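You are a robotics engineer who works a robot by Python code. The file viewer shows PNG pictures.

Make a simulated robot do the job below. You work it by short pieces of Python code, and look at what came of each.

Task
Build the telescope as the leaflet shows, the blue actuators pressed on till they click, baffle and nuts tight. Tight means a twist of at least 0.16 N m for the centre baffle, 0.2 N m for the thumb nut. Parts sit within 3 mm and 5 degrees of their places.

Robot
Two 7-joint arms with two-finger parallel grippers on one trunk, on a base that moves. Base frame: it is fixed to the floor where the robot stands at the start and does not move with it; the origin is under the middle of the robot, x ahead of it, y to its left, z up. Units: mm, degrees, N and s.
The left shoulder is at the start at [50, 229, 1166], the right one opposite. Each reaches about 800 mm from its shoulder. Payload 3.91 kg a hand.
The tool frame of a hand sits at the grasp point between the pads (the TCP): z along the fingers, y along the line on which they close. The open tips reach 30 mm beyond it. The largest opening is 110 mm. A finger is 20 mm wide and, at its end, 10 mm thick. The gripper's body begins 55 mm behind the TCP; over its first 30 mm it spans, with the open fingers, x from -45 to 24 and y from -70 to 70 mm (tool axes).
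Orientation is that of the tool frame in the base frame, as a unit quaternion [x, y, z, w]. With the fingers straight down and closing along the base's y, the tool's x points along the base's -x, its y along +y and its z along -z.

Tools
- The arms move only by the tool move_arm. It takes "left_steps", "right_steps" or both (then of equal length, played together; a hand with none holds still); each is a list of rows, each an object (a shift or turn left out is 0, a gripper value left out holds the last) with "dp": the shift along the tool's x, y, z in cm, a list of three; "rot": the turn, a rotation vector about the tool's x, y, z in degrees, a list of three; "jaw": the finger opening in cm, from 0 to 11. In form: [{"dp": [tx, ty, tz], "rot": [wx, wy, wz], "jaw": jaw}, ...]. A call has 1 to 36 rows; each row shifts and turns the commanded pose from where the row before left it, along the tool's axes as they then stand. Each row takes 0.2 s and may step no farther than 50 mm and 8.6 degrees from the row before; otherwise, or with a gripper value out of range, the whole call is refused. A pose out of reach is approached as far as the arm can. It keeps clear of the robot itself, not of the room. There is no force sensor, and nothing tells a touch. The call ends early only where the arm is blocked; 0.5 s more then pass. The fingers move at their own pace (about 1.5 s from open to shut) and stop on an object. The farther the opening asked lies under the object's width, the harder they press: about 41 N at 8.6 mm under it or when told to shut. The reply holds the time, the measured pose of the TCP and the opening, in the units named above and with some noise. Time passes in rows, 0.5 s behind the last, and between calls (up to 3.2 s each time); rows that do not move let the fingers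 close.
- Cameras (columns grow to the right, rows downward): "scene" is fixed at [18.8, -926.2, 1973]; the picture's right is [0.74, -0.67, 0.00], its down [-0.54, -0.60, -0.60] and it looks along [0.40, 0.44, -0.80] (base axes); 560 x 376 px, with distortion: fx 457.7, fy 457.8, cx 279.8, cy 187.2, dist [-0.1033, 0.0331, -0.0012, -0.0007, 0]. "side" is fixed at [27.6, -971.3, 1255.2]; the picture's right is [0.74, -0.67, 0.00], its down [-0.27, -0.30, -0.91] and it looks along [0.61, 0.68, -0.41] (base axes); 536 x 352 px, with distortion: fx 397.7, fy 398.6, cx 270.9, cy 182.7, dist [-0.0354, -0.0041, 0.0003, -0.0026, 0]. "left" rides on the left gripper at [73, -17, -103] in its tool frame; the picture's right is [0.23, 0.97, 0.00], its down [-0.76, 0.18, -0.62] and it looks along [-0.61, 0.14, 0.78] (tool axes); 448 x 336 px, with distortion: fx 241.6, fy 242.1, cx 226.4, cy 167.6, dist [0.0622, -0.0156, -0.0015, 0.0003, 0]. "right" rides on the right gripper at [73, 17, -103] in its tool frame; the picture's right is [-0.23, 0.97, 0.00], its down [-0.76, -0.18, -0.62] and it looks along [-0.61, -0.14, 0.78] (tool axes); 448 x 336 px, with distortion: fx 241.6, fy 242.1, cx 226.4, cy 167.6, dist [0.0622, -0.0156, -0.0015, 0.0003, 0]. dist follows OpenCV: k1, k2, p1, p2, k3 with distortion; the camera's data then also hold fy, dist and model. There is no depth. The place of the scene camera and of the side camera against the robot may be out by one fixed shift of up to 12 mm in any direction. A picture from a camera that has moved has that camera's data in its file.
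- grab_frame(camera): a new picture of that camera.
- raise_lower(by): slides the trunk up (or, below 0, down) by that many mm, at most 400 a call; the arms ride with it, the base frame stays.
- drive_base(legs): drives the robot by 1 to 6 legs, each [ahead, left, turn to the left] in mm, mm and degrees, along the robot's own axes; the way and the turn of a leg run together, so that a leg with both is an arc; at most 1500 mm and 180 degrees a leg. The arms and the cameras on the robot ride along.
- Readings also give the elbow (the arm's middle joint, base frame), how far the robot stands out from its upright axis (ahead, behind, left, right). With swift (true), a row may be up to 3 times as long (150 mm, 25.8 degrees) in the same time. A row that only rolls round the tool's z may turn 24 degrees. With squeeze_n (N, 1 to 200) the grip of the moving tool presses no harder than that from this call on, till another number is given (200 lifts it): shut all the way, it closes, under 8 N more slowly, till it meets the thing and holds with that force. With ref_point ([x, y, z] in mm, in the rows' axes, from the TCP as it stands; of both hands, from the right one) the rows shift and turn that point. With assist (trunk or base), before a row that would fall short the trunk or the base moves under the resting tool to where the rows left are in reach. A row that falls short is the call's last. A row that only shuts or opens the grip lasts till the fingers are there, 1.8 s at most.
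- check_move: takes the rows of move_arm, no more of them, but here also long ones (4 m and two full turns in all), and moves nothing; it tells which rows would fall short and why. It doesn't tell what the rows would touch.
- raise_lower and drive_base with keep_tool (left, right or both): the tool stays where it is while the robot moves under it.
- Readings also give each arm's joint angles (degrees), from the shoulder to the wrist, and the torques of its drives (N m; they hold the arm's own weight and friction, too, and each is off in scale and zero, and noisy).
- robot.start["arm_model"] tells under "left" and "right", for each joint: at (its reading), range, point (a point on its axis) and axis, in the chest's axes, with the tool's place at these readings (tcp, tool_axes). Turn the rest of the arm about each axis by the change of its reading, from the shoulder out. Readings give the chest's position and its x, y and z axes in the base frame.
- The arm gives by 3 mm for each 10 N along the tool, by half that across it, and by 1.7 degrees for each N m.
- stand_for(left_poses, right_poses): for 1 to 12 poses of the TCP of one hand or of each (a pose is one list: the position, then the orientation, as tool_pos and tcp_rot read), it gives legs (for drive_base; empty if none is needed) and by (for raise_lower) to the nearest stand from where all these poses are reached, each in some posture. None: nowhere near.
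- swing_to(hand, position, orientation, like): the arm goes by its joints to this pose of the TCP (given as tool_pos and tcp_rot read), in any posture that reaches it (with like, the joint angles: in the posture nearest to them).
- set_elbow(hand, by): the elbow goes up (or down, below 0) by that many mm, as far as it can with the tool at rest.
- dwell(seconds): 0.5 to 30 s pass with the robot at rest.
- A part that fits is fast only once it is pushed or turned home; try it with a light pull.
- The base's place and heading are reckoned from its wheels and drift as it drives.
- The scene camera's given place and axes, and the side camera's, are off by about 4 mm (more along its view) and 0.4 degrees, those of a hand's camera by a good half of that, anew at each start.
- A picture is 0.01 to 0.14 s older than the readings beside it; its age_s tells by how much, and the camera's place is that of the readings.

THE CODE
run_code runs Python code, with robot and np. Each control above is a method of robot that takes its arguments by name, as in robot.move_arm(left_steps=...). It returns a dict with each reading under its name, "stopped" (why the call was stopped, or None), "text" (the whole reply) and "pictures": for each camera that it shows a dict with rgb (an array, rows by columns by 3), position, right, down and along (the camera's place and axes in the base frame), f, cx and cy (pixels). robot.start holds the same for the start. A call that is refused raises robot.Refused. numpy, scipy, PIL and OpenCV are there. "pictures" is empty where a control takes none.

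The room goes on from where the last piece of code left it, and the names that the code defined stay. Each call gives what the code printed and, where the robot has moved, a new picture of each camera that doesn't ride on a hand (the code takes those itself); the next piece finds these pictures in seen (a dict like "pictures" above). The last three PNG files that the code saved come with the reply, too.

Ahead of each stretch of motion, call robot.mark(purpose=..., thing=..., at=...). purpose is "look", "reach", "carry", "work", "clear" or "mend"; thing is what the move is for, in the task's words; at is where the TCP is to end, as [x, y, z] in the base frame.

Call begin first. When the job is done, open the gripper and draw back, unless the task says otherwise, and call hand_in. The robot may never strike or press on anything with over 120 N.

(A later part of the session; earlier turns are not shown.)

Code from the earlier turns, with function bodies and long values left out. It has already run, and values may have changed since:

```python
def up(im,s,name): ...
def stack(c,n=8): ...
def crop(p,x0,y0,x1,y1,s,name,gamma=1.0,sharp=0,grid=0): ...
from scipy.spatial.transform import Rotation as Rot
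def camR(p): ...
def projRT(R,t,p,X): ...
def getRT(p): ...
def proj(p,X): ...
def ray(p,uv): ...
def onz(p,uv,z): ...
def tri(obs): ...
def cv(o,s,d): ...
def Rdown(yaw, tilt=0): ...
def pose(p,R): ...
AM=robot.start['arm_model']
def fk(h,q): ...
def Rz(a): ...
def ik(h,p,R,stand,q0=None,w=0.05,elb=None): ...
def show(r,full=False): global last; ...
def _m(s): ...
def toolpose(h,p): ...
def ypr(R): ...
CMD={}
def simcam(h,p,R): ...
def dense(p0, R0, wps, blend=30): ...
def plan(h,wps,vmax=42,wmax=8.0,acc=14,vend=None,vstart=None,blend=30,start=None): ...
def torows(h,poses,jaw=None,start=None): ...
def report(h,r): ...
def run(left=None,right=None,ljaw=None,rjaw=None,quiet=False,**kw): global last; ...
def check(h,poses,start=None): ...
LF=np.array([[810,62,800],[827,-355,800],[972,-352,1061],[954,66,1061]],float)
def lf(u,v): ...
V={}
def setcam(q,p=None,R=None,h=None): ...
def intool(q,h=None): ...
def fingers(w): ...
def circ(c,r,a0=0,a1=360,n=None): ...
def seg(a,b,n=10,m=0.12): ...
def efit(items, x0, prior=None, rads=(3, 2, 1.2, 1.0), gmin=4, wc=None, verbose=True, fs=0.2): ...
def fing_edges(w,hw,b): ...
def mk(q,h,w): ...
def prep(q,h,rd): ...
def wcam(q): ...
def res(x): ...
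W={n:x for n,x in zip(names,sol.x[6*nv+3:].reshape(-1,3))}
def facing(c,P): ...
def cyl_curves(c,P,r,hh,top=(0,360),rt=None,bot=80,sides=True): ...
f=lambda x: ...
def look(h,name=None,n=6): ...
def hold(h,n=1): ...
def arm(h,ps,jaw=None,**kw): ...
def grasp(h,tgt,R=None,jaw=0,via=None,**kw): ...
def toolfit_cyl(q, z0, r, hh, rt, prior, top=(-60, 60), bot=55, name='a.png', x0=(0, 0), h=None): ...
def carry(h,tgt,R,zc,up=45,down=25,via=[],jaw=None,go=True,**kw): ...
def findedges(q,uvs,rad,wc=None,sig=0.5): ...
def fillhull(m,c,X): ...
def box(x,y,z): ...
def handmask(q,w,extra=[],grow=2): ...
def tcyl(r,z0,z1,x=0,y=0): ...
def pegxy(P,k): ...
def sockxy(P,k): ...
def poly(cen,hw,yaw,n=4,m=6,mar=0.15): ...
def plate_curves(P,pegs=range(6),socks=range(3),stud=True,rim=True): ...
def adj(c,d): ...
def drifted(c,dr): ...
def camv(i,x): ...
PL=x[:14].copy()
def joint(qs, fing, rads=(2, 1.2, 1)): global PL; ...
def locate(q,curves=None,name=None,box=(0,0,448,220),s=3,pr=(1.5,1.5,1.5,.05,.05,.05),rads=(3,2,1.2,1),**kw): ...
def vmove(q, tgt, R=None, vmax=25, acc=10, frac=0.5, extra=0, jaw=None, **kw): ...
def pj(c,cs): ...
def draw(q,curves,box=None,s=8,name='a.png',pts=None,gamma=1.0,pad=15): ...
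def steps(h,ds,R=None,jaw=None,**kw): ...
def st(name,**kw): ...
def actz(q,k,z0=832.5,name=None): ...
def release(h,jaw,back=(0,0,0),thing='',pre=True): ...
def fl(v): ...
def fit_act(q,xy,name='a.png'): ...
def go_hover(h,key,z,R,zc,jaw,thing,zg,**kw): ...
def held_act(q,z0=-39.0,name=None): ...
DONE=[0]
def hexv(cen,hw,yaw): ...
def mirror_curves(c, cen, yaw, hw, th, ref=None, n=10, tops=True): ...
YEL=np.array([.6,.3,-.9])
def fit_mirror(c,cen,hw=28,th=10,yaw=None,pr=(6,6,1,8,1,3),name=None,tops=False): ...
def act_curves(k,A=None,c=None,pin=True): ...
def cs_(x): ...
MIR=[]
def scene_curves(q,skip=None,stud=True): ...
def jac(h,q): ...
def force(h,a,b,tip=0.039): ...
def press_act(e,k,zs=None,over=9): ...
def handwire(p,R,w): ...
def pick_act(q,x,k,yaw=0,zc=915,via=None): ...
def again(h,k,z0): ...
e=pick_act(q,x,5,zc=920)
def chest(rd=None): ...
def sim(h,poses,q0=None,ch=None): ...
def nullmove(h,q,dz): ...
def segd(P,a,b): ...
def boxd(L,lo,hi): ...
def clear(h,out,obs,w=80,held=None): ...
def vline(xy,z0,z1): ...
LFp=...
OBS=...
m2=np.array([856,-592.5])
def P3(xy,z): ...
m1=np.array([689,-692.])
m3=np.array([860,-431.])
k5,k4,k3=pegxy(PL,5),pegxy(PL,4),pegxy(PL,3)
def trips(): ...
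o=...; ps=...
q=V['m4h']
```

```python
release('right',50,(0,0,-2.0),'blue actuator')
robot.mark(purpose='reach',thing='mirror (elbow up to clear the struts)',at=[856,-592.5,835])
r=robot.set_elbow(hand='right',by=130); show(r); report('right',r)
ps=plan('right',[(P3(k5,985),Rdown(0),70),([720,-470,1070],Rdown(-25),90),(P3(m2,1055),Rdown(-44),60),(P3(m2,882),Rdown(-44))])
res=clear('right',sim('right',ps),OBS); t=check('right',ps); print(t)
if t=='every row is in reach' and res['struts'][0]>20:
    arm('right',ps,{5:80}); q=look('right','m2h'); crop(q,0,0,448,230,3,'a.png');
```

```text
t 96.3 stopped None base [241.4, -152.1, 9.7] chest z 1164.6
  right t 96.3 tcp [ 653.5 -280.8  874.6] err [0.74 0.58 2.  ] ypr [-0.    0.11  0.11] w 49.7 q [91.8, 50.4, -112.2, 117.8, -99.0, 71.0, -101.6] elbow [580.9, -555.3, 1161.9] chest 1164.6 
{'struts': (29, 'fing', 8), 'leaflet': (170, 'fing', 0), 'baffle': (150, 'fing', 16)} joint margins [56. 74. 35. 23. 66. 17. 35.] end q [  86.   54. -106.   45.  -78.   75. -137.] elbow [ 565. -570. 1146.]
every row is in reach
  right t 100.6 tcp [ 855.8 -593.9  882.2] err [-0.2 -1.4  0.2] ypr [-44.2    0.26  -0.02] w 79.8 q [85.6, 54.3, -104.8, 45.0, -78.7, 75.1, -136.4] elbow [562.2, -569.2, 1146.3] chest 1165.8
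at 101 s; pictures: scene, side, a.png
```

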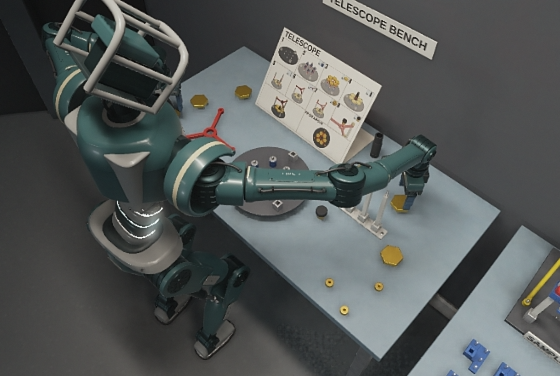

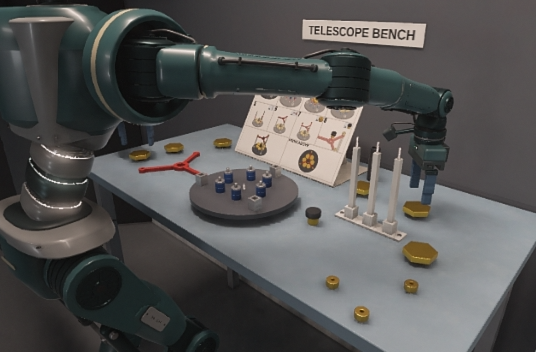

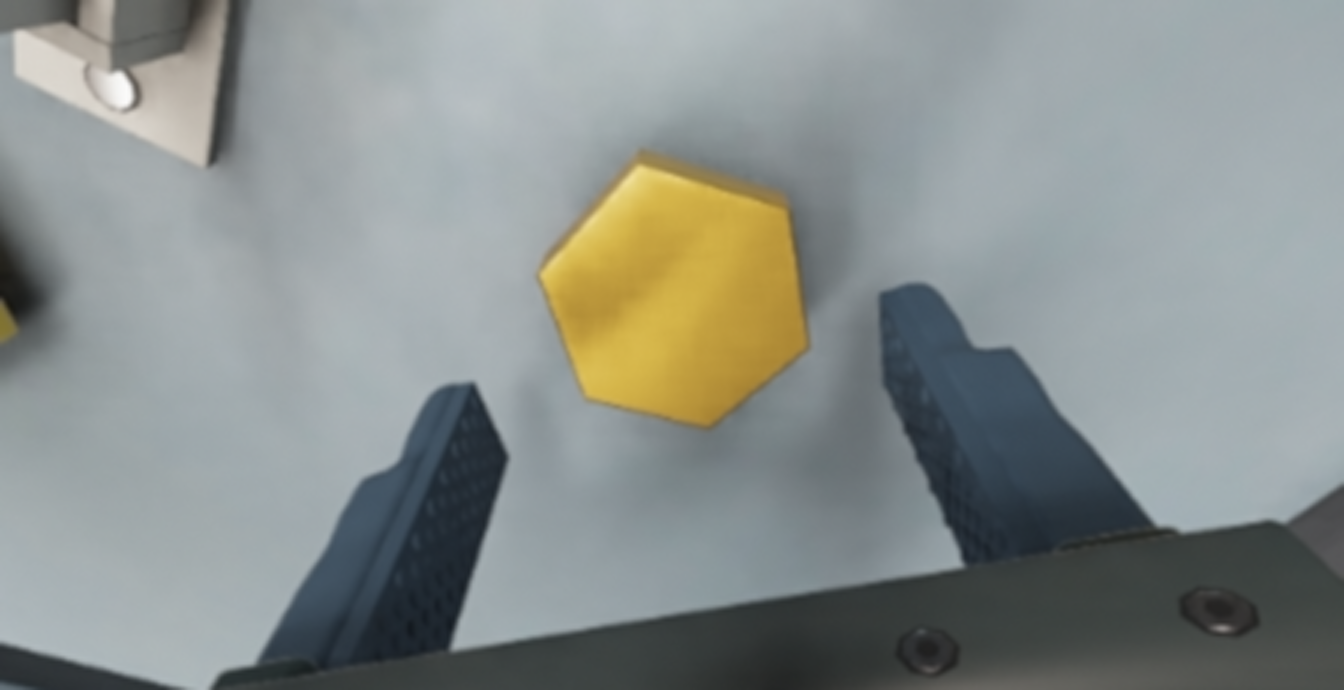

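```python
def topface(cen,yaw,hw,n=12):
    v=hexv(cen,hw,yaw); return [seg(v[i],v[i+1],n) for i in range(6)]
HWM=28.45; ZM=821.0
def fit_top(c,cen,yaw,pr=(6,6,1,6,.3),name='a.png',rads=(5,3,2,1.2,1),hw=None):
    x,E=efit([(c,lambda x:pj(c,topface(x[:3],x[3],x[4])))],np.r_[cen,yaw,hw or HWM],pr,rads=rads,wc=YEL,gmin=2)
    if name: draw(c,topface(x[:3],x[3],x[4]),pts=E[0],name=name,gamma=0.8)
    return x
def pick_mirror(q,x,yaw):
    h=q['h']; tgt=np.array([x[0],x[1],x[2]+14])+q['cmd'][0]-q['tm']
    R=Rdown(yaw)@q['tR'].T@q['cmd'][1]
    robot.mark(purpose='reach',thing='mirror',at=fl(tgt))
    r=grasp(h,tgt,R); g=look(h); g['mask']=handmask(g,57,grow=1)
    g['hx']=fit_top(setcam(g,np.zeros(3),Rdown(0)),[0,0,-14],30,(4,1,1.5,2,.3),'b.png'); return g
q['mask']=handmask(q,80,grow=1); x=fit_top(wcam(q),P3(m2,ZM),-14)
print(clear('right',sim('right',plan('right',[(P3(x,835),Rdown(x[3]-30))])),OBS), check('right',plan('right',[(P3(x,835),Rdown(x[3]-30))])))
g=pick_mirror(q,x,x[3]-30); V['m2g']=g; xm2=x
```

```text
fit [ 855.27 -592.13  821.09  -13.24   28.5 ] sd [0.21 0.32 0.86 0.14 0.15] n 72 med 0.06
{'struts': (20, 'fore', 3), 'leaflet': (163, 'cam', 3), 'baffle': (146, 'body', 3)} joint margins [86. 74. 42. 37. 86. 41. 32.] end q [  79.   51. -104.   39.  -76.   70. -140.] elbow [ 572. -556. 1121.]
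{'struts': (20, 'fore', 3), 'leaflet': (163, 'cam', 3), 'baffle': (146, 'body', 3)} every row is in reach
  right t 102.8 tcp [ 854.6 -591.8  835.3] err [-0.97  0.14  0.38] ypr [-43.43   0.26  -0.02] w 57.2 q [79.1, 51.0, -103.8, 39.6, -76.9, 70.5, -139.6] elbow [567.9, -559.5, 1117.9] chest 1165.8 
fit [  0.28   0.07 -12.57  29.91  28.68] sd [0.58 0.14 0.92 0.15 0.23] n 48 med 0.11
at 103 s; pictures: scene, side, a.png, b.png
```

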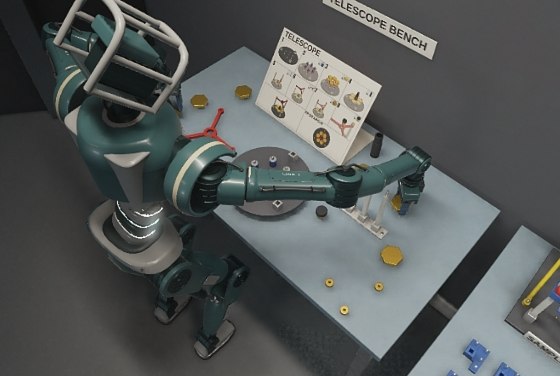

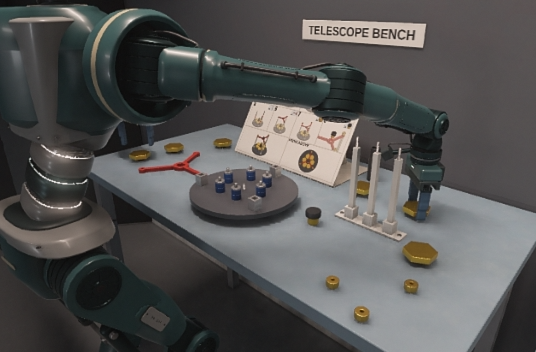

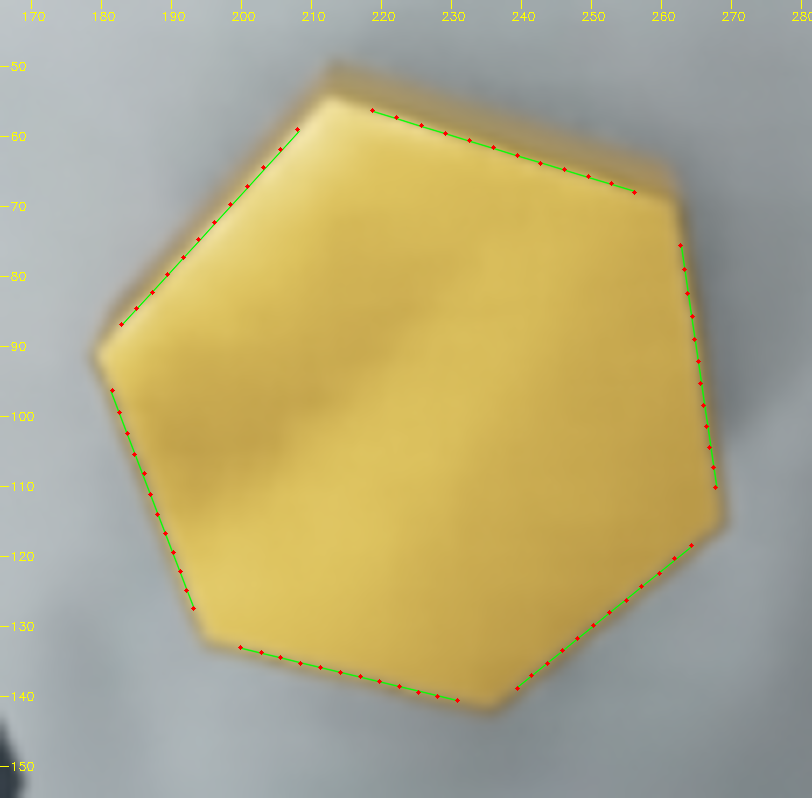

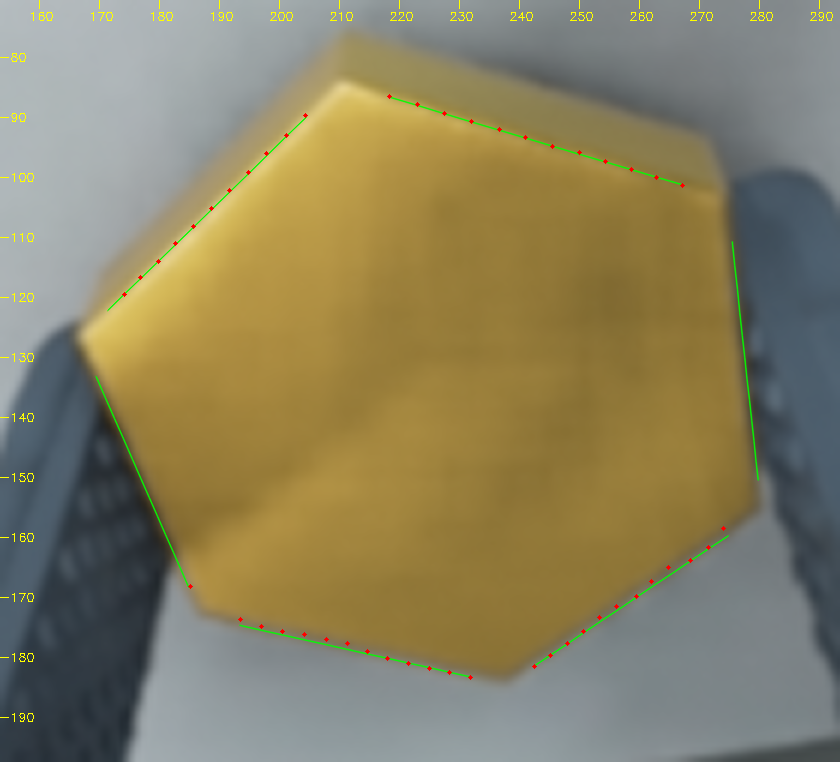

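```python
def held_mirror(g,name='b.png',hw=None,z0=-13,wc=YEL,sd=.02):
    o=dict(g); o['mask']=None; c=setcam(o,np.zeros(3),Rdown(0)); hw=hw or HWM
    x,E=efit([(c,lambda x:pj(c,topface(x[:3],x[3],x[4])))],np.r_[0,0,z0,30,hw],(4,1,3,2,sd),rads=(3,2,1.2,1),wc=wc,gmin=2)
    if name: draw(c,topface(x[:3],x[3],x[4]),pts=E[0],name=name,gamma=0.8)
    return x
held_mirror(g,None); held_mirror(g,None,wc=None)
robot.mark(purpose='carry',thing='mirror',at=fl(P3(k5,898.5)))
ps=plan('right',[(P3(m2,1075),Rdown(-44),70),([700,-420,1075],Rdown(-52),90),(P3(k5,965),Rdown(-56.36),30),(P3(k5,916),Rdown(-56.36))])
res=clear('right',sim('right',ps),OBS,held=((-34,-30,11),(34,30,36))); t=check('right',ps); print(t)
assert t=='every row is in reach' and res['struts'][0]>18
arm('right',ps)
def mirmask(hx,k=None): return [np.vstack([hexv([-hx[0],hx[1],-hx[2]],29.5,30),hexv([-hx[0],hx[1],-hx[2]+13],29.5,30),hexv([-hx[0],hx[1],-hx[2]+23],22,30)])]
e=look('right','mk5'); e['hx']=held_mirror(e); e['mask']=handmask(e,57,mirmask(e['hx'])); locate(e,scene_curves(e,5),name='a.png');
```

```text
fit [  0.26  -0.07 -13.24  29.91  28.45] sd [0.07 0.03 0.12 0.12 0.02] n 72 med 0.11
fit [ -0.38   0.2  -11.37  29.93  28.45] sd [0.07 0.04 0.12 0.14 0.02] n 72 med 0.12
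{'struts': (30, 'fore', 0), 'leaflet': (146, 'fing', 18), 'baffle': (146, 'body', 0)} joint margins [56. 74. 37. 23. 71. 16. 33.] end q [  97.   51. -110.  120.  -93.   75.  -46.] elbow [ 573. -559. 1184.]
every row is in reach
  right t 107.0 tcp [ 652.8 -281.   915.6] err [-1.42 -0.57 -0.4 ] ypr [-56.46  -0.1   -0.05] w 57.2 q [96.8, 51.4, -110.2, 119.8, -93.6, 75.0, -45.7] elbow [574.0, -558.3, 1185.7] chest 1167.3 
fit [  0.52  -0.09 -13.79  30.19  28.45] sd [0.07 0.03 0.12 0.15 0.02] n 65 med 0.13
fit [-0.02  1.16  0.19 -0.12 -0.01  0.  ] sd [0.09 0.08 0.07 0.03 0.03 0.01] n 285 med 0.21
visual tcp [ 654.07 -278.98  915.94] [-56.39   0.03  -0.04] cmd-visual [ 0.15 -1.46  0.06]
at 107 s; pictures: scene, side, b.png, a.png
```

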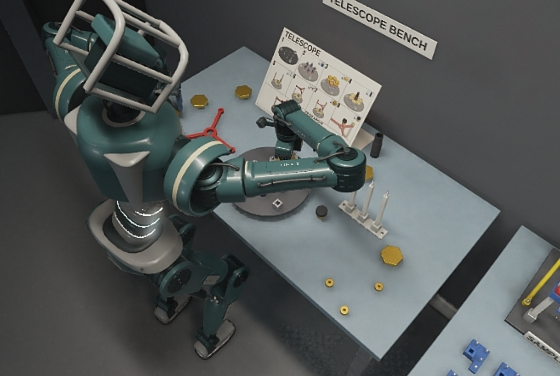

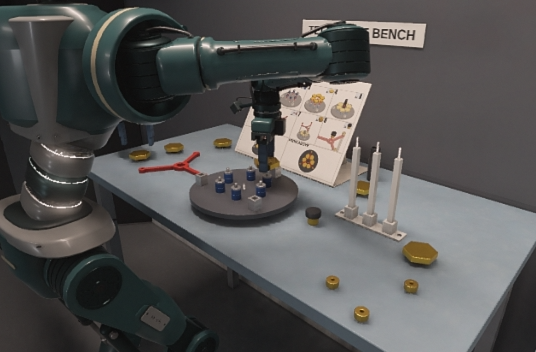

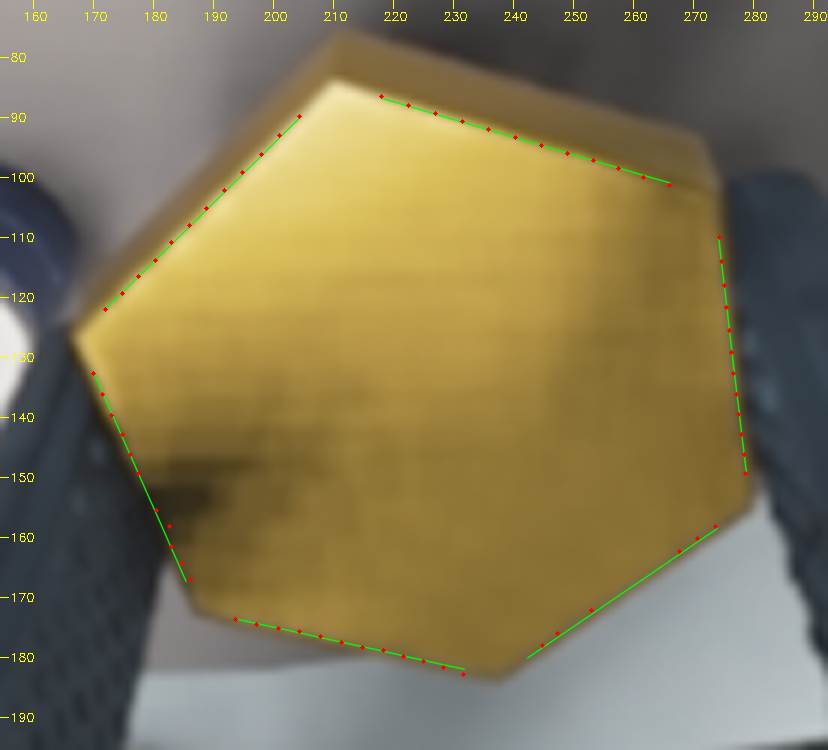

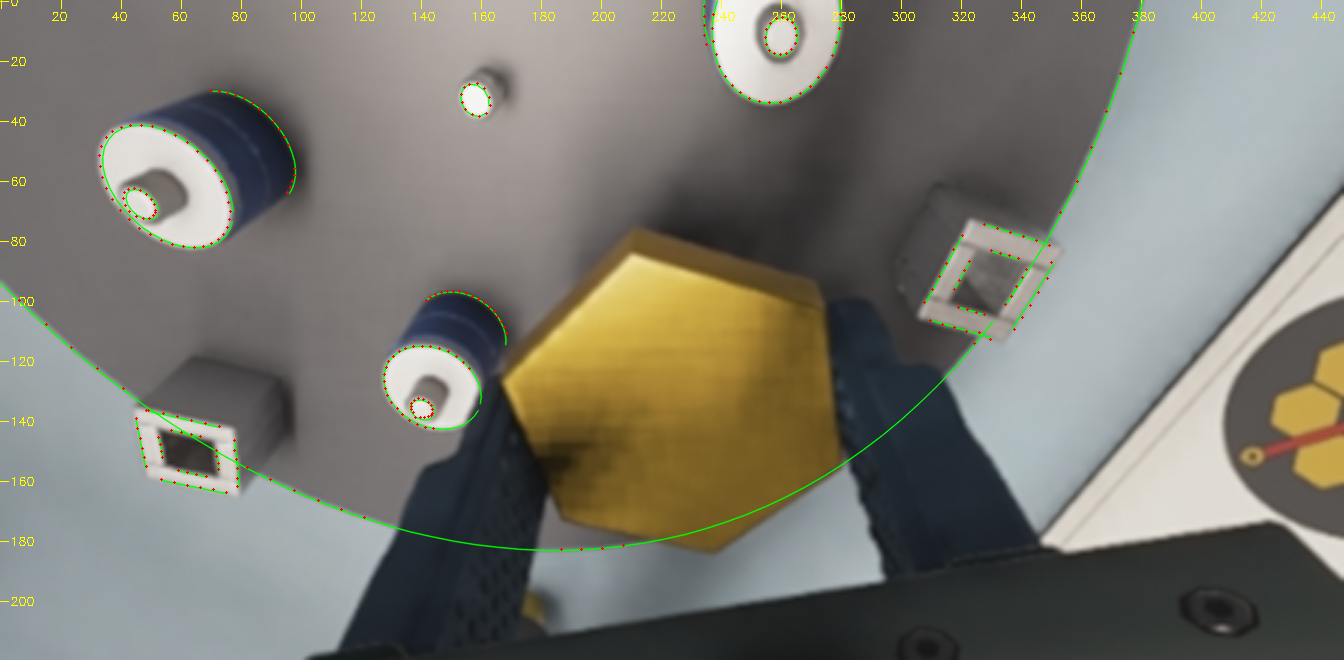

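```python
def xy_for(e,xy,off):
    return np.asarray(xy)-(e['vR']@np.diag([-1.,1,-1])@np.array(off,float))[:2]
def mloc(h,k,hx,name=None,key=None):
    p=look(h,key); p['mask']=handmask(p,57,mirmask(hx)); locate(p,scene_curves(p,k),name=name); return p
d=xy_for(e,k5,[0.5,0,-35])-e['vp'][:2]; print(d)
robot.mark(purpose='carry',thing='mirror',at=fl(P3(k5,898.5)))
steps('right',[[d[0],d[1],-2.5],[0,0,-4],[0,0,-4],[0,0,-4],[0,0,-3],[0,0,-2.5]])
p=mloc('right',5,e['hx'],'a.png'); print('F',force('right',e['read'],last,0.035)[0]); held_mirror(p)
```

```text
[-0.12 -1.01]
  right t 108.4 tcp [ 653.8 -281.5  898.9] err [-0.3  -0.06  2.9 ] ypr [-56.46  -0.1   -0.05] w 57.2 q [94.8, 51.1, -111.0, 119.0, -95.8, 73.4, -45.6] elbow [575.5, -556.3, 1176.9] chest 1167.4 
fit [-0.53  0.78  0.6  -0.1  -0.09  0.01] sd [0.08 0.07 0.07 0.03 0.02 0.01] n 284 med 0.2
visual tcp [ 654.45 -280.25  899.72] [-56.4    0.07  -0.02] cmd-visual [-0.35 -1.19 -3.72]
F [ 1.44  1.38 -7.63]
fit [  0.41  -0.05 -13.38  30.02  28.45] sd [0.07 0.03 0.11 0.13 0.02] n 70 med 0.11
at 108 s; pictures: scene, side, a.png, b.png
```

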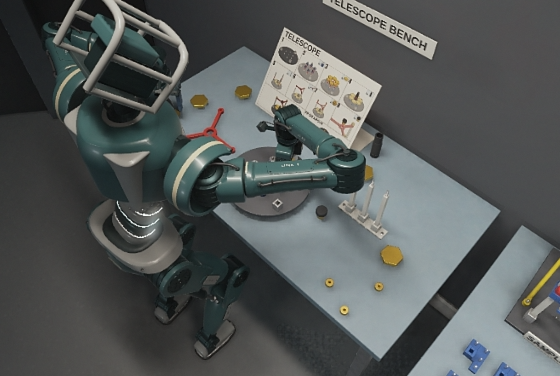

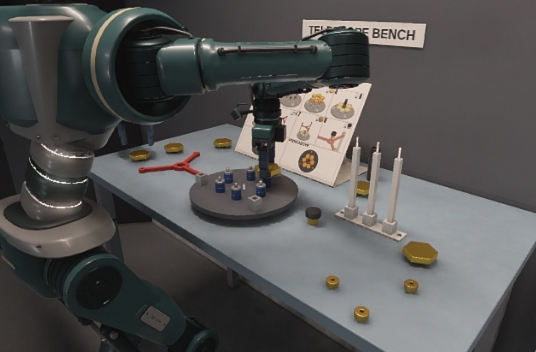

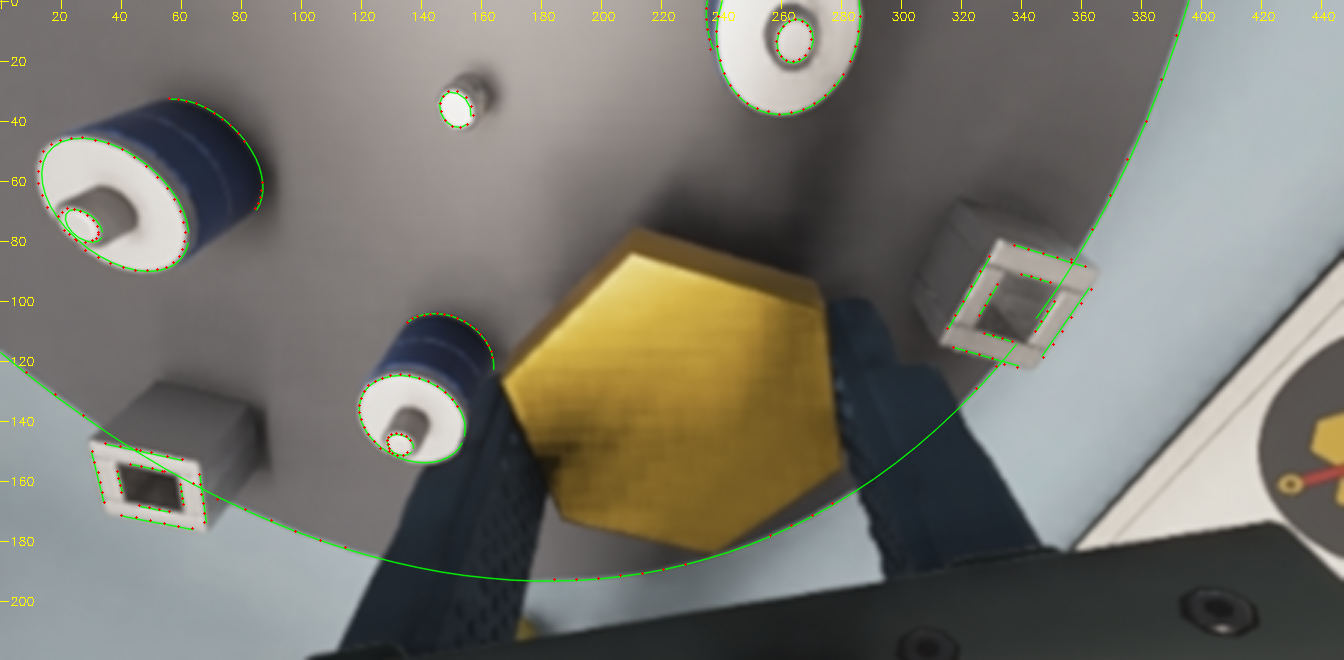

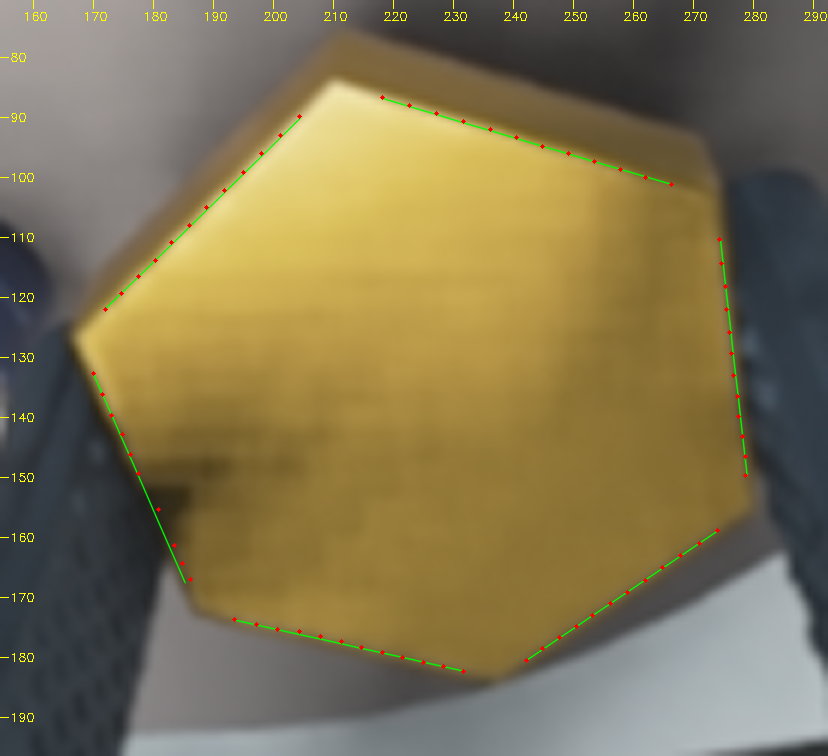

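```python
MIR.append(5)
release('right',68,(0,0,3.5),'mirror')
robot.mark(purpose='reach',thing='mirror',at=fl(P3(m3,835)))
ps=plan('right',[(P3(k5,940),Rdown(-56.4),20),([785,-375,940],Rdown(-25),60),(P3(m3-[2,1],920),Rdown(-16),22),(P3(m3-[2,1],882),Rdown(-16))])
res=clear('right',sim('right',ps),OBS,w=76); t=check('right',ps); print(t)
assert t=='every row is in reach' and res['struts'][0]>18 and res['leaflet'][0]>15
arm('right',ps,{5:76}); q=look('right','m3h'); crop(q,0,0,448,230,3,'c.png');
q['mask']=handmask(q,76,grow=1); ZM=822; x=fit_top(wcam(q),P3(m3,ZM),13.9,(6,6,1,6,.05))
```

```text
{'struts': (65, 'body', 6), 'leaflet': (21, 'fing', 7), 'baffle': (59, 'body', 10)} joint margins [71. 70. 37. 24. 70. 37. 33.] end q [  89.   47. -107.   63.  -82.   73. -139.] elbow [ 589. -537. 1156.]
every row is in reach
  right t 111.8 tcp [ 857.9 -432.3  883.7] err [-0.1 -0.3  1.7] ypr [-16.21   0.03  -0.23] w 75.9 q [89.1, 46.9, -107.8, 63.7, -82.4, 73.3, -138.0] elbow [589.1, -540.2, 1157.7] chest 1167.1 
fit [ 860.03 -430.91  822.43   14.57   28.46] sd [0.12 0.07 0.3  0.15 0.05] n 72 med 0.09
at 112 s; pictures: scene, side, c.png, a.png
```

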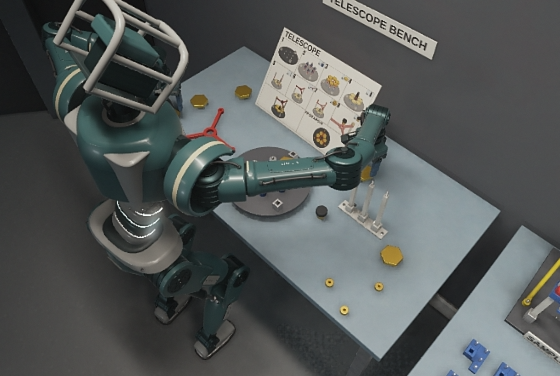

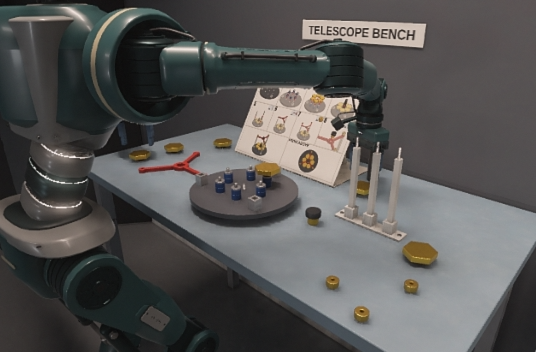

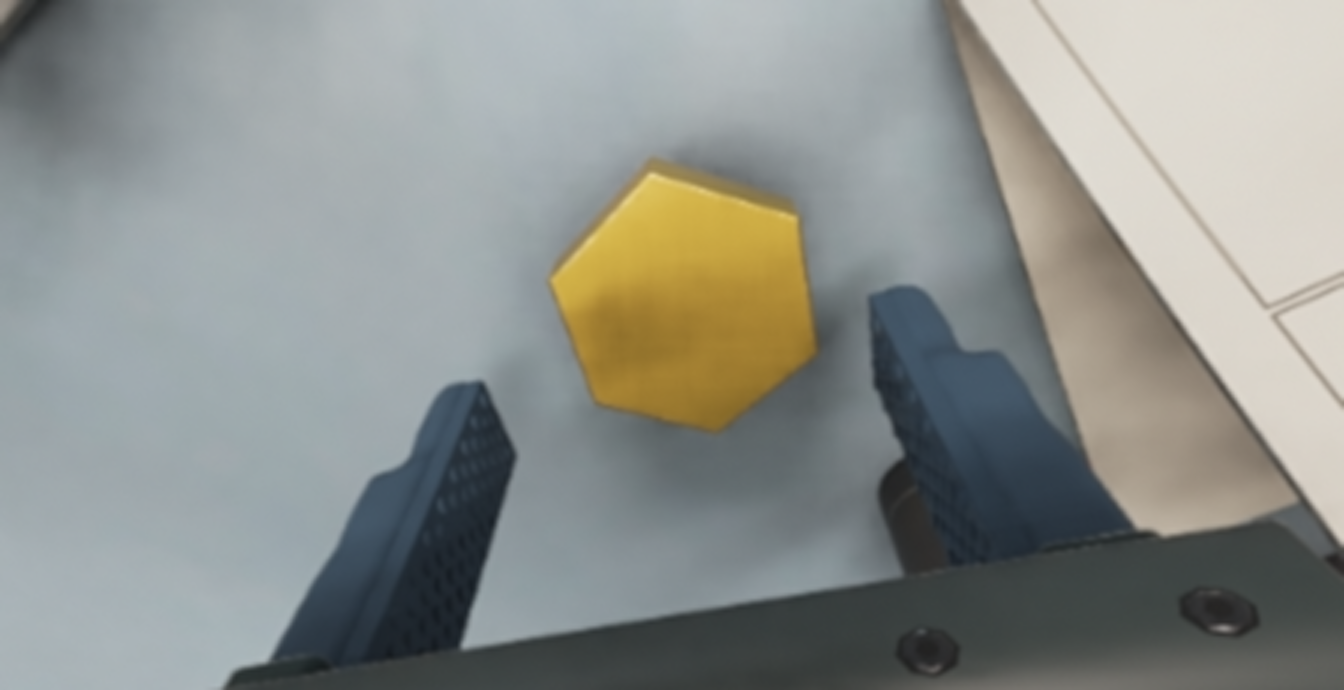

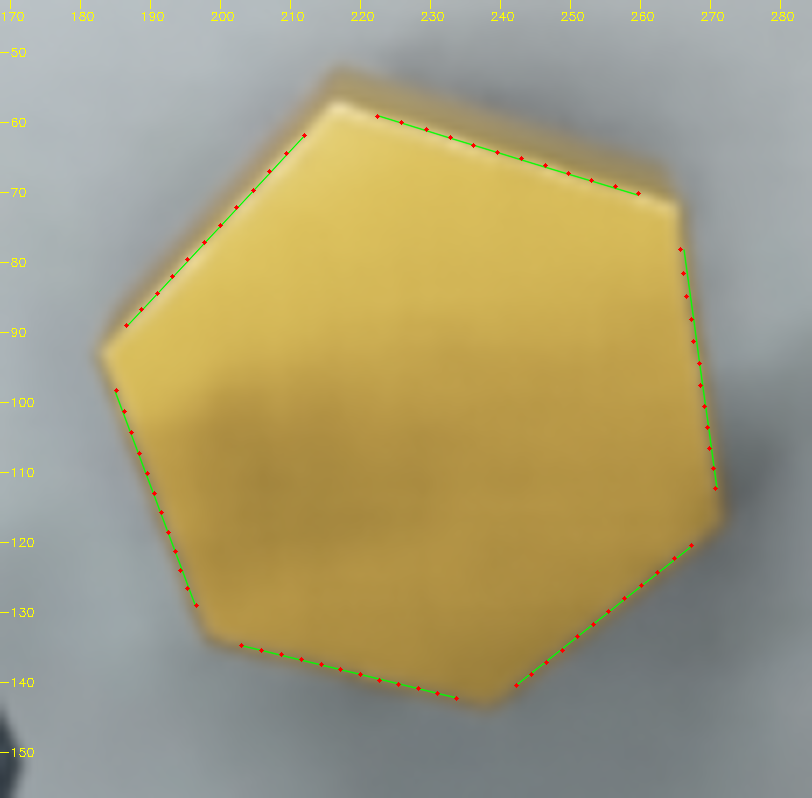

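```python
def pick_mirror(q,x,yaw):
    h=q['h']; tgt=np.array([x[0],x[1],x[2]+13])+q['cmd'][0]-q['tm']
    R=Rdown(yaw)@q['tR'].T@q['cmd'][1]
    robot.mark(purpose='reach',thing='mirror',at=fl(tgt))
    r=grasp(h,tgt,R); g=look(h); g['hx']=held_mirror(g,None); assert 56<r[h+'_grip_width']<58.5; return g
ZMT=886.3
def placed_mask(e,m):
    c=wcam(e); m2_=np.zeros_like(m)
    for j in MIR:
        xy=pegxy(PL,j); fillhull(m2_,c,np.vstack([hexv(P3(xy,ZMT),30.5,33.64),hexv(P3(xy,ZMT-13),30.5,33.64),hexv(P3(xy,ZMT-23),22,33.64)]))
    return np.maximum(m,m2_)
def mloc(h,k,hx=None,name=None,key=None):
    p=look(h,key); p['hx']=held_mirror(p,'b.png'); p['mask']=placed_mask(p,handmask(p,57,mirmask(p['hx']))); locate(p,scene_curves(p,k),name=name); return p
g=pick_mirror(q,x,x[3]-30)
robot.mark(purpose='carry',thing='mirror',at=fl(P3(k4,899.5)))
ps=plan('right',[(P3(CMD['right'][0],935),Rdown(-16),45),([775,-390,945],Rdown(-10),60),(P3(k4,945),Rdown(3.64),14),(P3(k4,916),Rdown(3.64))])
res=clear('right',sim('right',ps),OBS,w=58,held=((-34,-30,11),(34,30,36))); t=check('right',ps); print(t)
assert t=='every row is in reach' and res['struts'][0]>18 and res['leaflet'][0]>15
arm('right',ps); e=mloc('right',4,name='a.png',key='mk4')
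```

```text
right t 114.0 tcp [ 859.6 -431.5  835.3] err [-0.04 -0.81  1.05] ypr [-15.29  -0.08   0.57] w 56.9 q [83.1, 44.1, -107.2, 58.4, -82.0, 68.4, -141.4] elbow [595.7, -527.2, 1131.8] chest 1167.1 
fit [ -1.35   0.49 -11.08  29.99  28.45] sd [0.07 0.04 0.12 0.13 0.02] n 64 med 0.09
{'struts': (41, 'fore', 0), 'leaflet': (26, 'body', 0), 'baffle': (45, 'held', 1)} joint margins [70. 68. 36. 12. 66. 35. 31.] end q [  97.   61. -111.  132.  -98.   76. -103.] elbow [ 537. -598. 1179.]
every row is in reach
  right t 116.9 tcp [ 603.6 -314.3  917.5] err [-0.25 -0.35  1.5 ] ypr [3.55 0.   0.11] w 56.9 q [98.0, 61.4, -111.5, 132.1, -97.0, 76.7, -102.9] elbow [536.4, -598.9, 1177.8] chest 1162.2 
fit [ -1.39   0.54 -10.9   29.87  28.45] sd [0.07 0.04 0.14 0.14 0.02] n 66 med 0.19
fit [ 0.22 -0.04 -0.5   0.14  0.01  0.02] sd [0.08 0.09 0.05 0.02 0.03 0.01] n 258 med 0.15
visual tcp [ 603.8  -314.09  917.  ] [3.67 0.14 0.17] cmd-visual [ 0.05  0.14 -1.  ]
at 117 s; pictures: scene, side, b.png, a.png
```

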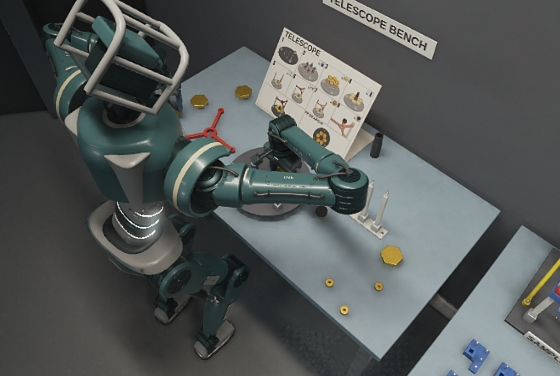

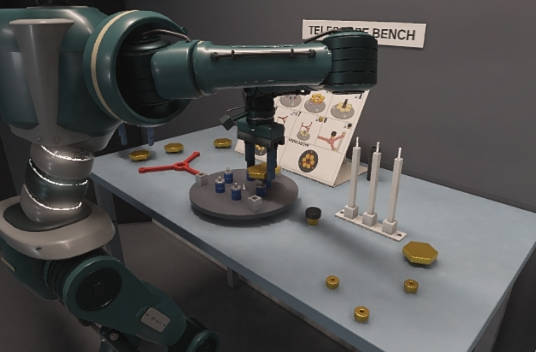

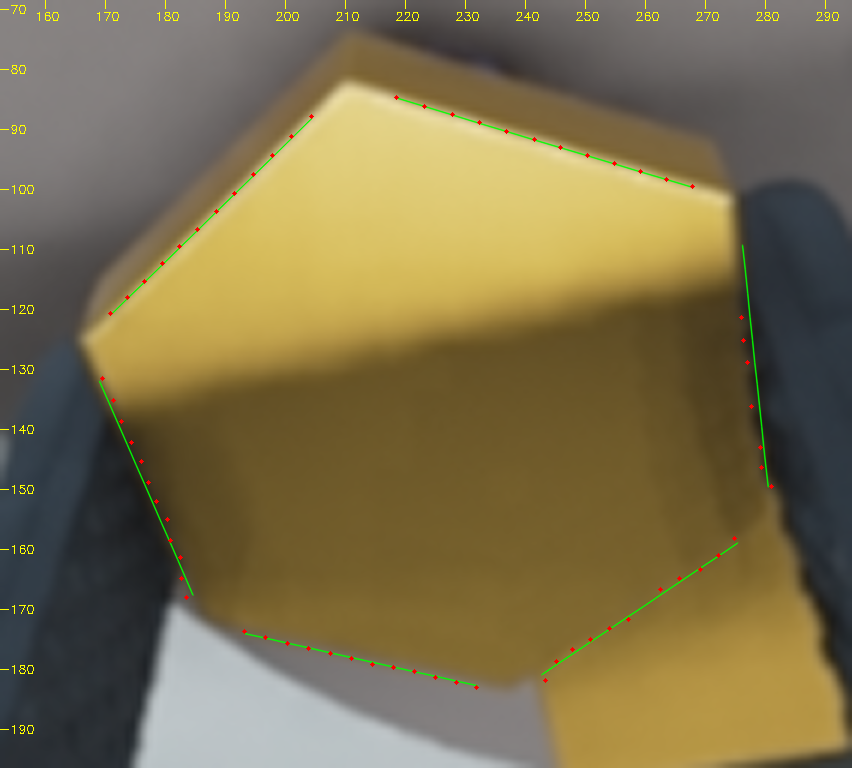

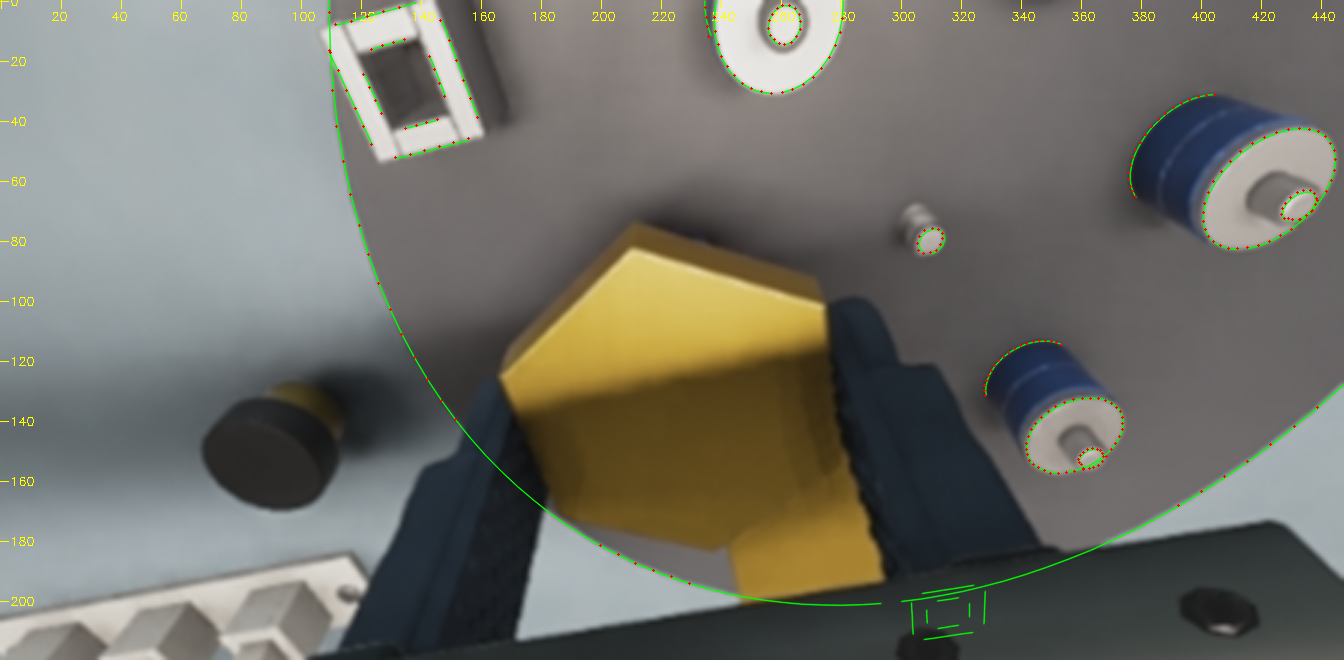

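```python
def outline(x,hw,th):
    vt=hexv(x[:3],hw,x[3]); vb=hexv(np.array(x[:3])-[0,0,th],hw,x[3]); cs=[]
    for i in range(6):
        a=(30+60*(i+1))%360
        cs.append(seg(vb[i],vb[i+1],14) if a in (150,210) else seg(vt[i],vt[i+1],14))
    return cs
TH=11.5
def held_outline(g,name=None,hw=28.9,pr=(4,.15,3,.5,.02),z0=-13):
    o=dict(g); o['mask']=None; c=setcam(o,np.zeros(3),Rdown(0))
    x0=np.r_[0,0,z0,30,TH]
    x,E=efit([(c,lambda x:pj(c,outline(x,hw,x[4])))],x0,pr,rads=(2.5,1.5,1),gmin=3)
    if name: draw(c,outline(x,hw,x[4]),pts=E[0],name=name,gamma=0.8)
    return x
held_outline(V['m2g'],'a.png',pr=(4,.15,3,.5,2)); held_outline(V['mk5'],pr=(4,.15,3,.5,2)); held_outline(p,pr=(4,.15,3,.5,2)); held_outline(g,'b.png',pr=(4,.15,3,.5,2)); held_outline(e,pr=(4,.15,3,.5,2))
```

```text
fit [  2.53  -0.34 -15.08  30.09  16.07] sd [0.1  0.03 0.1  0.13 0.22] n 84 med 0.09
fit [  1.57  -0.46 -13.95  30.01  14.92] sd [0.11 0.03 0.12 0.12 0.24] n 79 med 0.09
fit [  1.58  -0.33 -15.21  29.86  13.46] sd [0.1  0.03 0.11 0.13 0.23] n 81 med 0.09
fit [  0.64  -0.39 -13.8   30.25  14.4 ] sd [0.11 0.03 0.12 0.13 0.25] n 84 med 0.11
fit [  0.33  -0.28 -13.54  30.16  13.85] sd [0.12 0.04 0.13 0.13 0.27] n 79 med 0.13
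at 117 s; pictures: a.png, b.png
```

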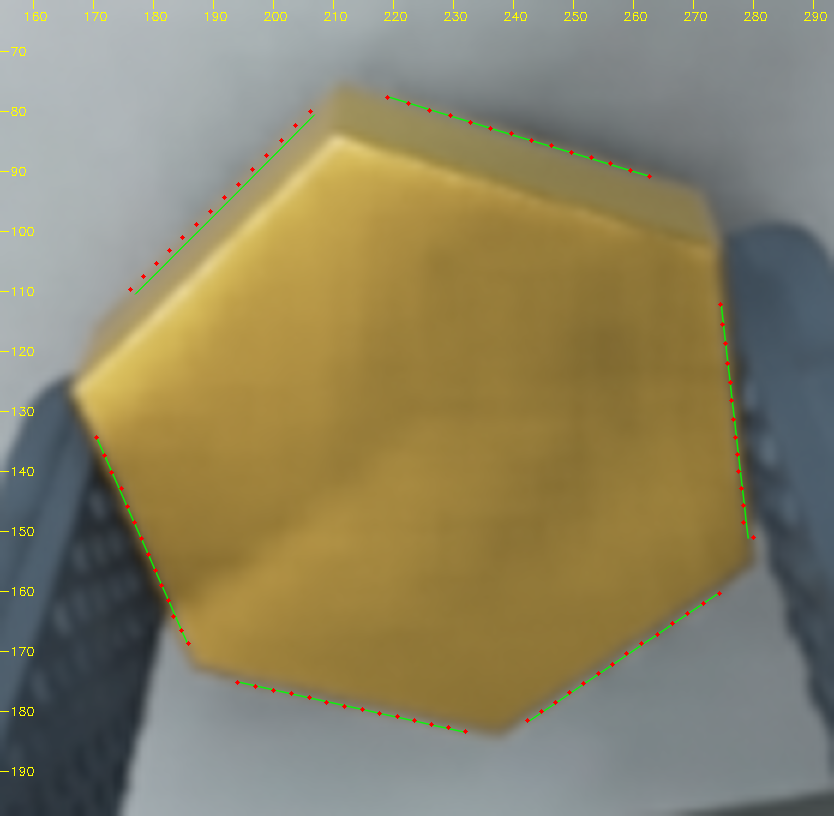

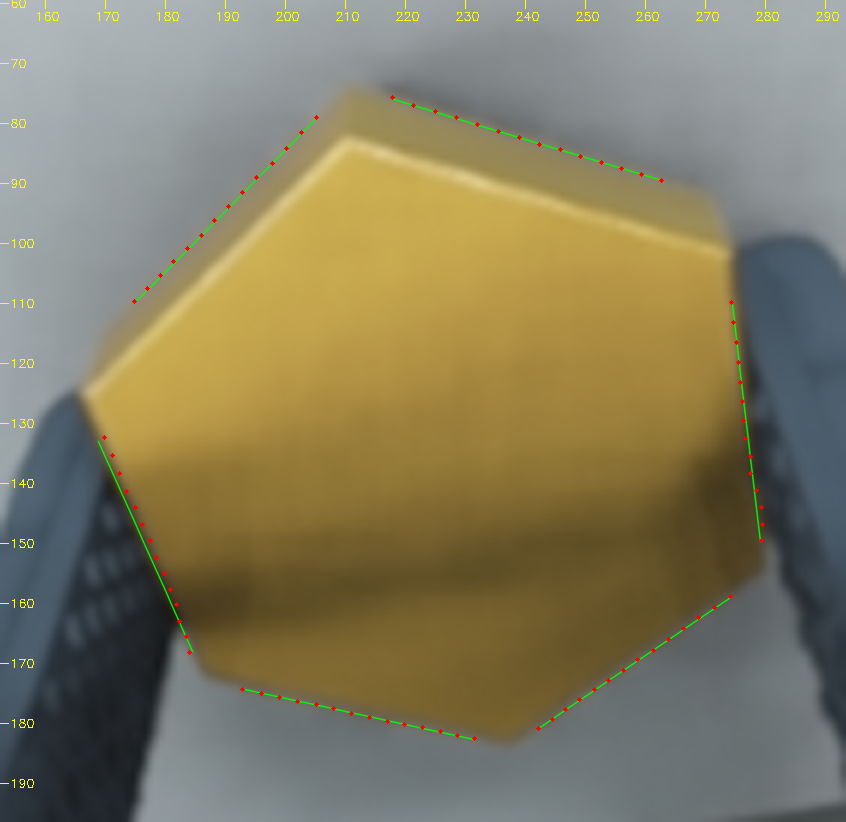

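```python
TH=12
for GAM in (1.0,1.3,1.6,1.9):
    print('GAM',GAM)
    for im in (V['m2g'],V['mk5'],p,g,e): held_outline(im,pr=(4,1,3,.5,2),hw=29)
GAM=2.2
```

```text
GAM 1.0
fit [  1.73  -0.35 -14.58  30.02  14.47] sd [0.09 0.03 0.1  0.13 0.23] n 84 med 0.08
fit [  1.81  -0.33 -14.69  29.97  14.74] sd [0.1  0.03 0.11 0.12 0.23] n 83 med 0.1
fit [  1.58  -0.26 -15.06  29.96  13.63] sd [0.1  0.03 0.1  0.12 0.23] n 84 med 0.1
fit [  0.89  -0.34 -14.53  30.07  14.05] sd [0.09 0.03 0.1  0.12 0.23] n 84 med 0.09
fit [  0.3   -0.19 -13.9   30.05  13.32] sd [0.11 0.04 0.13 0.13 0.27] n 80 med 0.11
GAM 1.3
fit [  1.85  -0.38 -14.64  30.02  14.75] sd [0.1  0.03 0.11 0.14 0.24] n 84 med 0.09
fit [  1.83  -0.39 -14.6   29.99  14.85] sd [0.1  0.03 0.12 0.12 0.23] n 83 med 0.09
fit [  1.66  -0.31 -15.22  29.92  13.65] sd [0.09 0.03 0.1  0.12 0.23] n 83 med 0.1
fit [  0.96  -0.37 -14.52  30.1   14.31] sd [0.1  0.03 0.11 0.12 0.24] n 84 med 0.1
fit [  0.44  -0.25 -13.97  30.11  13.63] sd [0.12 0.04 0.13 0.13 0.27] n 81 med 0.14
GAM 1.6
fit [  2.26  -0.38 -15.04  30.1   15.35] sd [0.11 0.03 0.11 0.14 0.24] n 84 med 0.12
fit [  1.81  -0.45 -14.48  30.01  14.9 ] sd [0.1  0.03 0.12 0.12 0.23] n 80 med 0.07
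fit [  1.74  -0.35 -15.39  29.88  13.66] sd [0.1  0.03 0.1  0.12 0.23] n 83 med 0.09
fit [  0.95  -0.41 -14.41  30.16  14.4 ] sd [0.11 0.03 0.12 0.12 0.25] n 84 med 0.1
fit [  0.52  -0.3  -14.    30.12  13.81] sd [0.12 0.04 0.13 0.13 0.27] n 82 med 0.13
GAM 1.9
fit [  2.57  -0.4  -15.3   30.1   15.81] sd [0.11 0.03 0.11 0.13 0.23] n 84 med 0.11
fit [  1.83  -0.49 -14.42  30.01  14.97] sd [0.1  0.03 0.12 0.12 0.23] n 79 med 0.08
fit [  1.8   -0.38 -15.52  29.84  13.64] sd [0.1  0.03 0.11 0.12 0.23] n 82 med 0.09
fit [  0.95  -0.45 -14.33  30.19  14.51] sd [0.11 0.03 0.12 0.12 0.25] n 84 med 0.1
fit [  0.6   -0.34 -14.03  30.13  13.96] sd [0.12 0.04 0.13 0.13 0.27] n 80 med 0.13
at 117 s; pictures: none, as the robot has not moved
```

```python
def seat_mirror(e,k,ox,zs=899.3,over=2.5):
    h=e['h']; xy=pegxy(PL,k); d=xy_for(e,xy,[ox,0,-35])-e['vp'][:2]; dz=zs-over-e['vp'][2]; print('shift',d,dz)
    robot.mark(purpose='carry',thing='mirror',at=fl(P3(xy,zs)))
    f=(dz+2.5)/17.5
    steps(h,[[d[0],d[1],-2.5],[0,0,4*f],[0,0,4*f],[0,0,4*f],[0,0,3*f],[0,0,2.5*f]])
    p=mloc(h,k,name='a.png',key='ms%d'%k); print('F',force(h,e['read'],last,0.035)[0]); print('pin in tool',np.diag([-1.,1,-1])@p['vR'].T@(P3(xy,p['vp'][2]-33)-p['vp']))
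    p['lag']=(p['vp'][2]-p['cmd'][0][2])+(e['cmd'][0][2]-e['vp'][2]); print('lag',p['lag']); return p
p=seat_mirror(e,4,-1.0)
```

```text
shift [0.97 0.1 ] -20.19575338618688
  right t 118.3 tcp [ 603.8 -313.8  900.7] err [-1.03  0.05  4.9 ] ypr [3.55 0.01 0.23] w 56.9 q [95.4, 60.8, -112.6, 131.0, -99.8, 74.7, -102.8] elbow [538.2, -597.5, 1170.6] chest 1162.6 
fit [ -1.03   0.38 -11.96  29.93  28.45] sd [0.07 0.03 0.12 0.13 0.02] n 72 med 0.1
fit [-0.34 -1.06 -0.5   0.17 -0.04 -0.02] sd [0.08 0.08 0.06 0.02 0.03 0.01] n 212 med 0.18
visual tcp [ 604.44 -313.93  899.77] [3.76 0.09 0.3 ] cmd-visual [ 0.38  0.08 -3.97]
F [ 1.88 -0.82 -8.24]
pin in tool [ -0.65  -0.15 -33.  ]
lag 2.9695272437552376
at 118 s; pictures: scene, side, b.png, a.png
```

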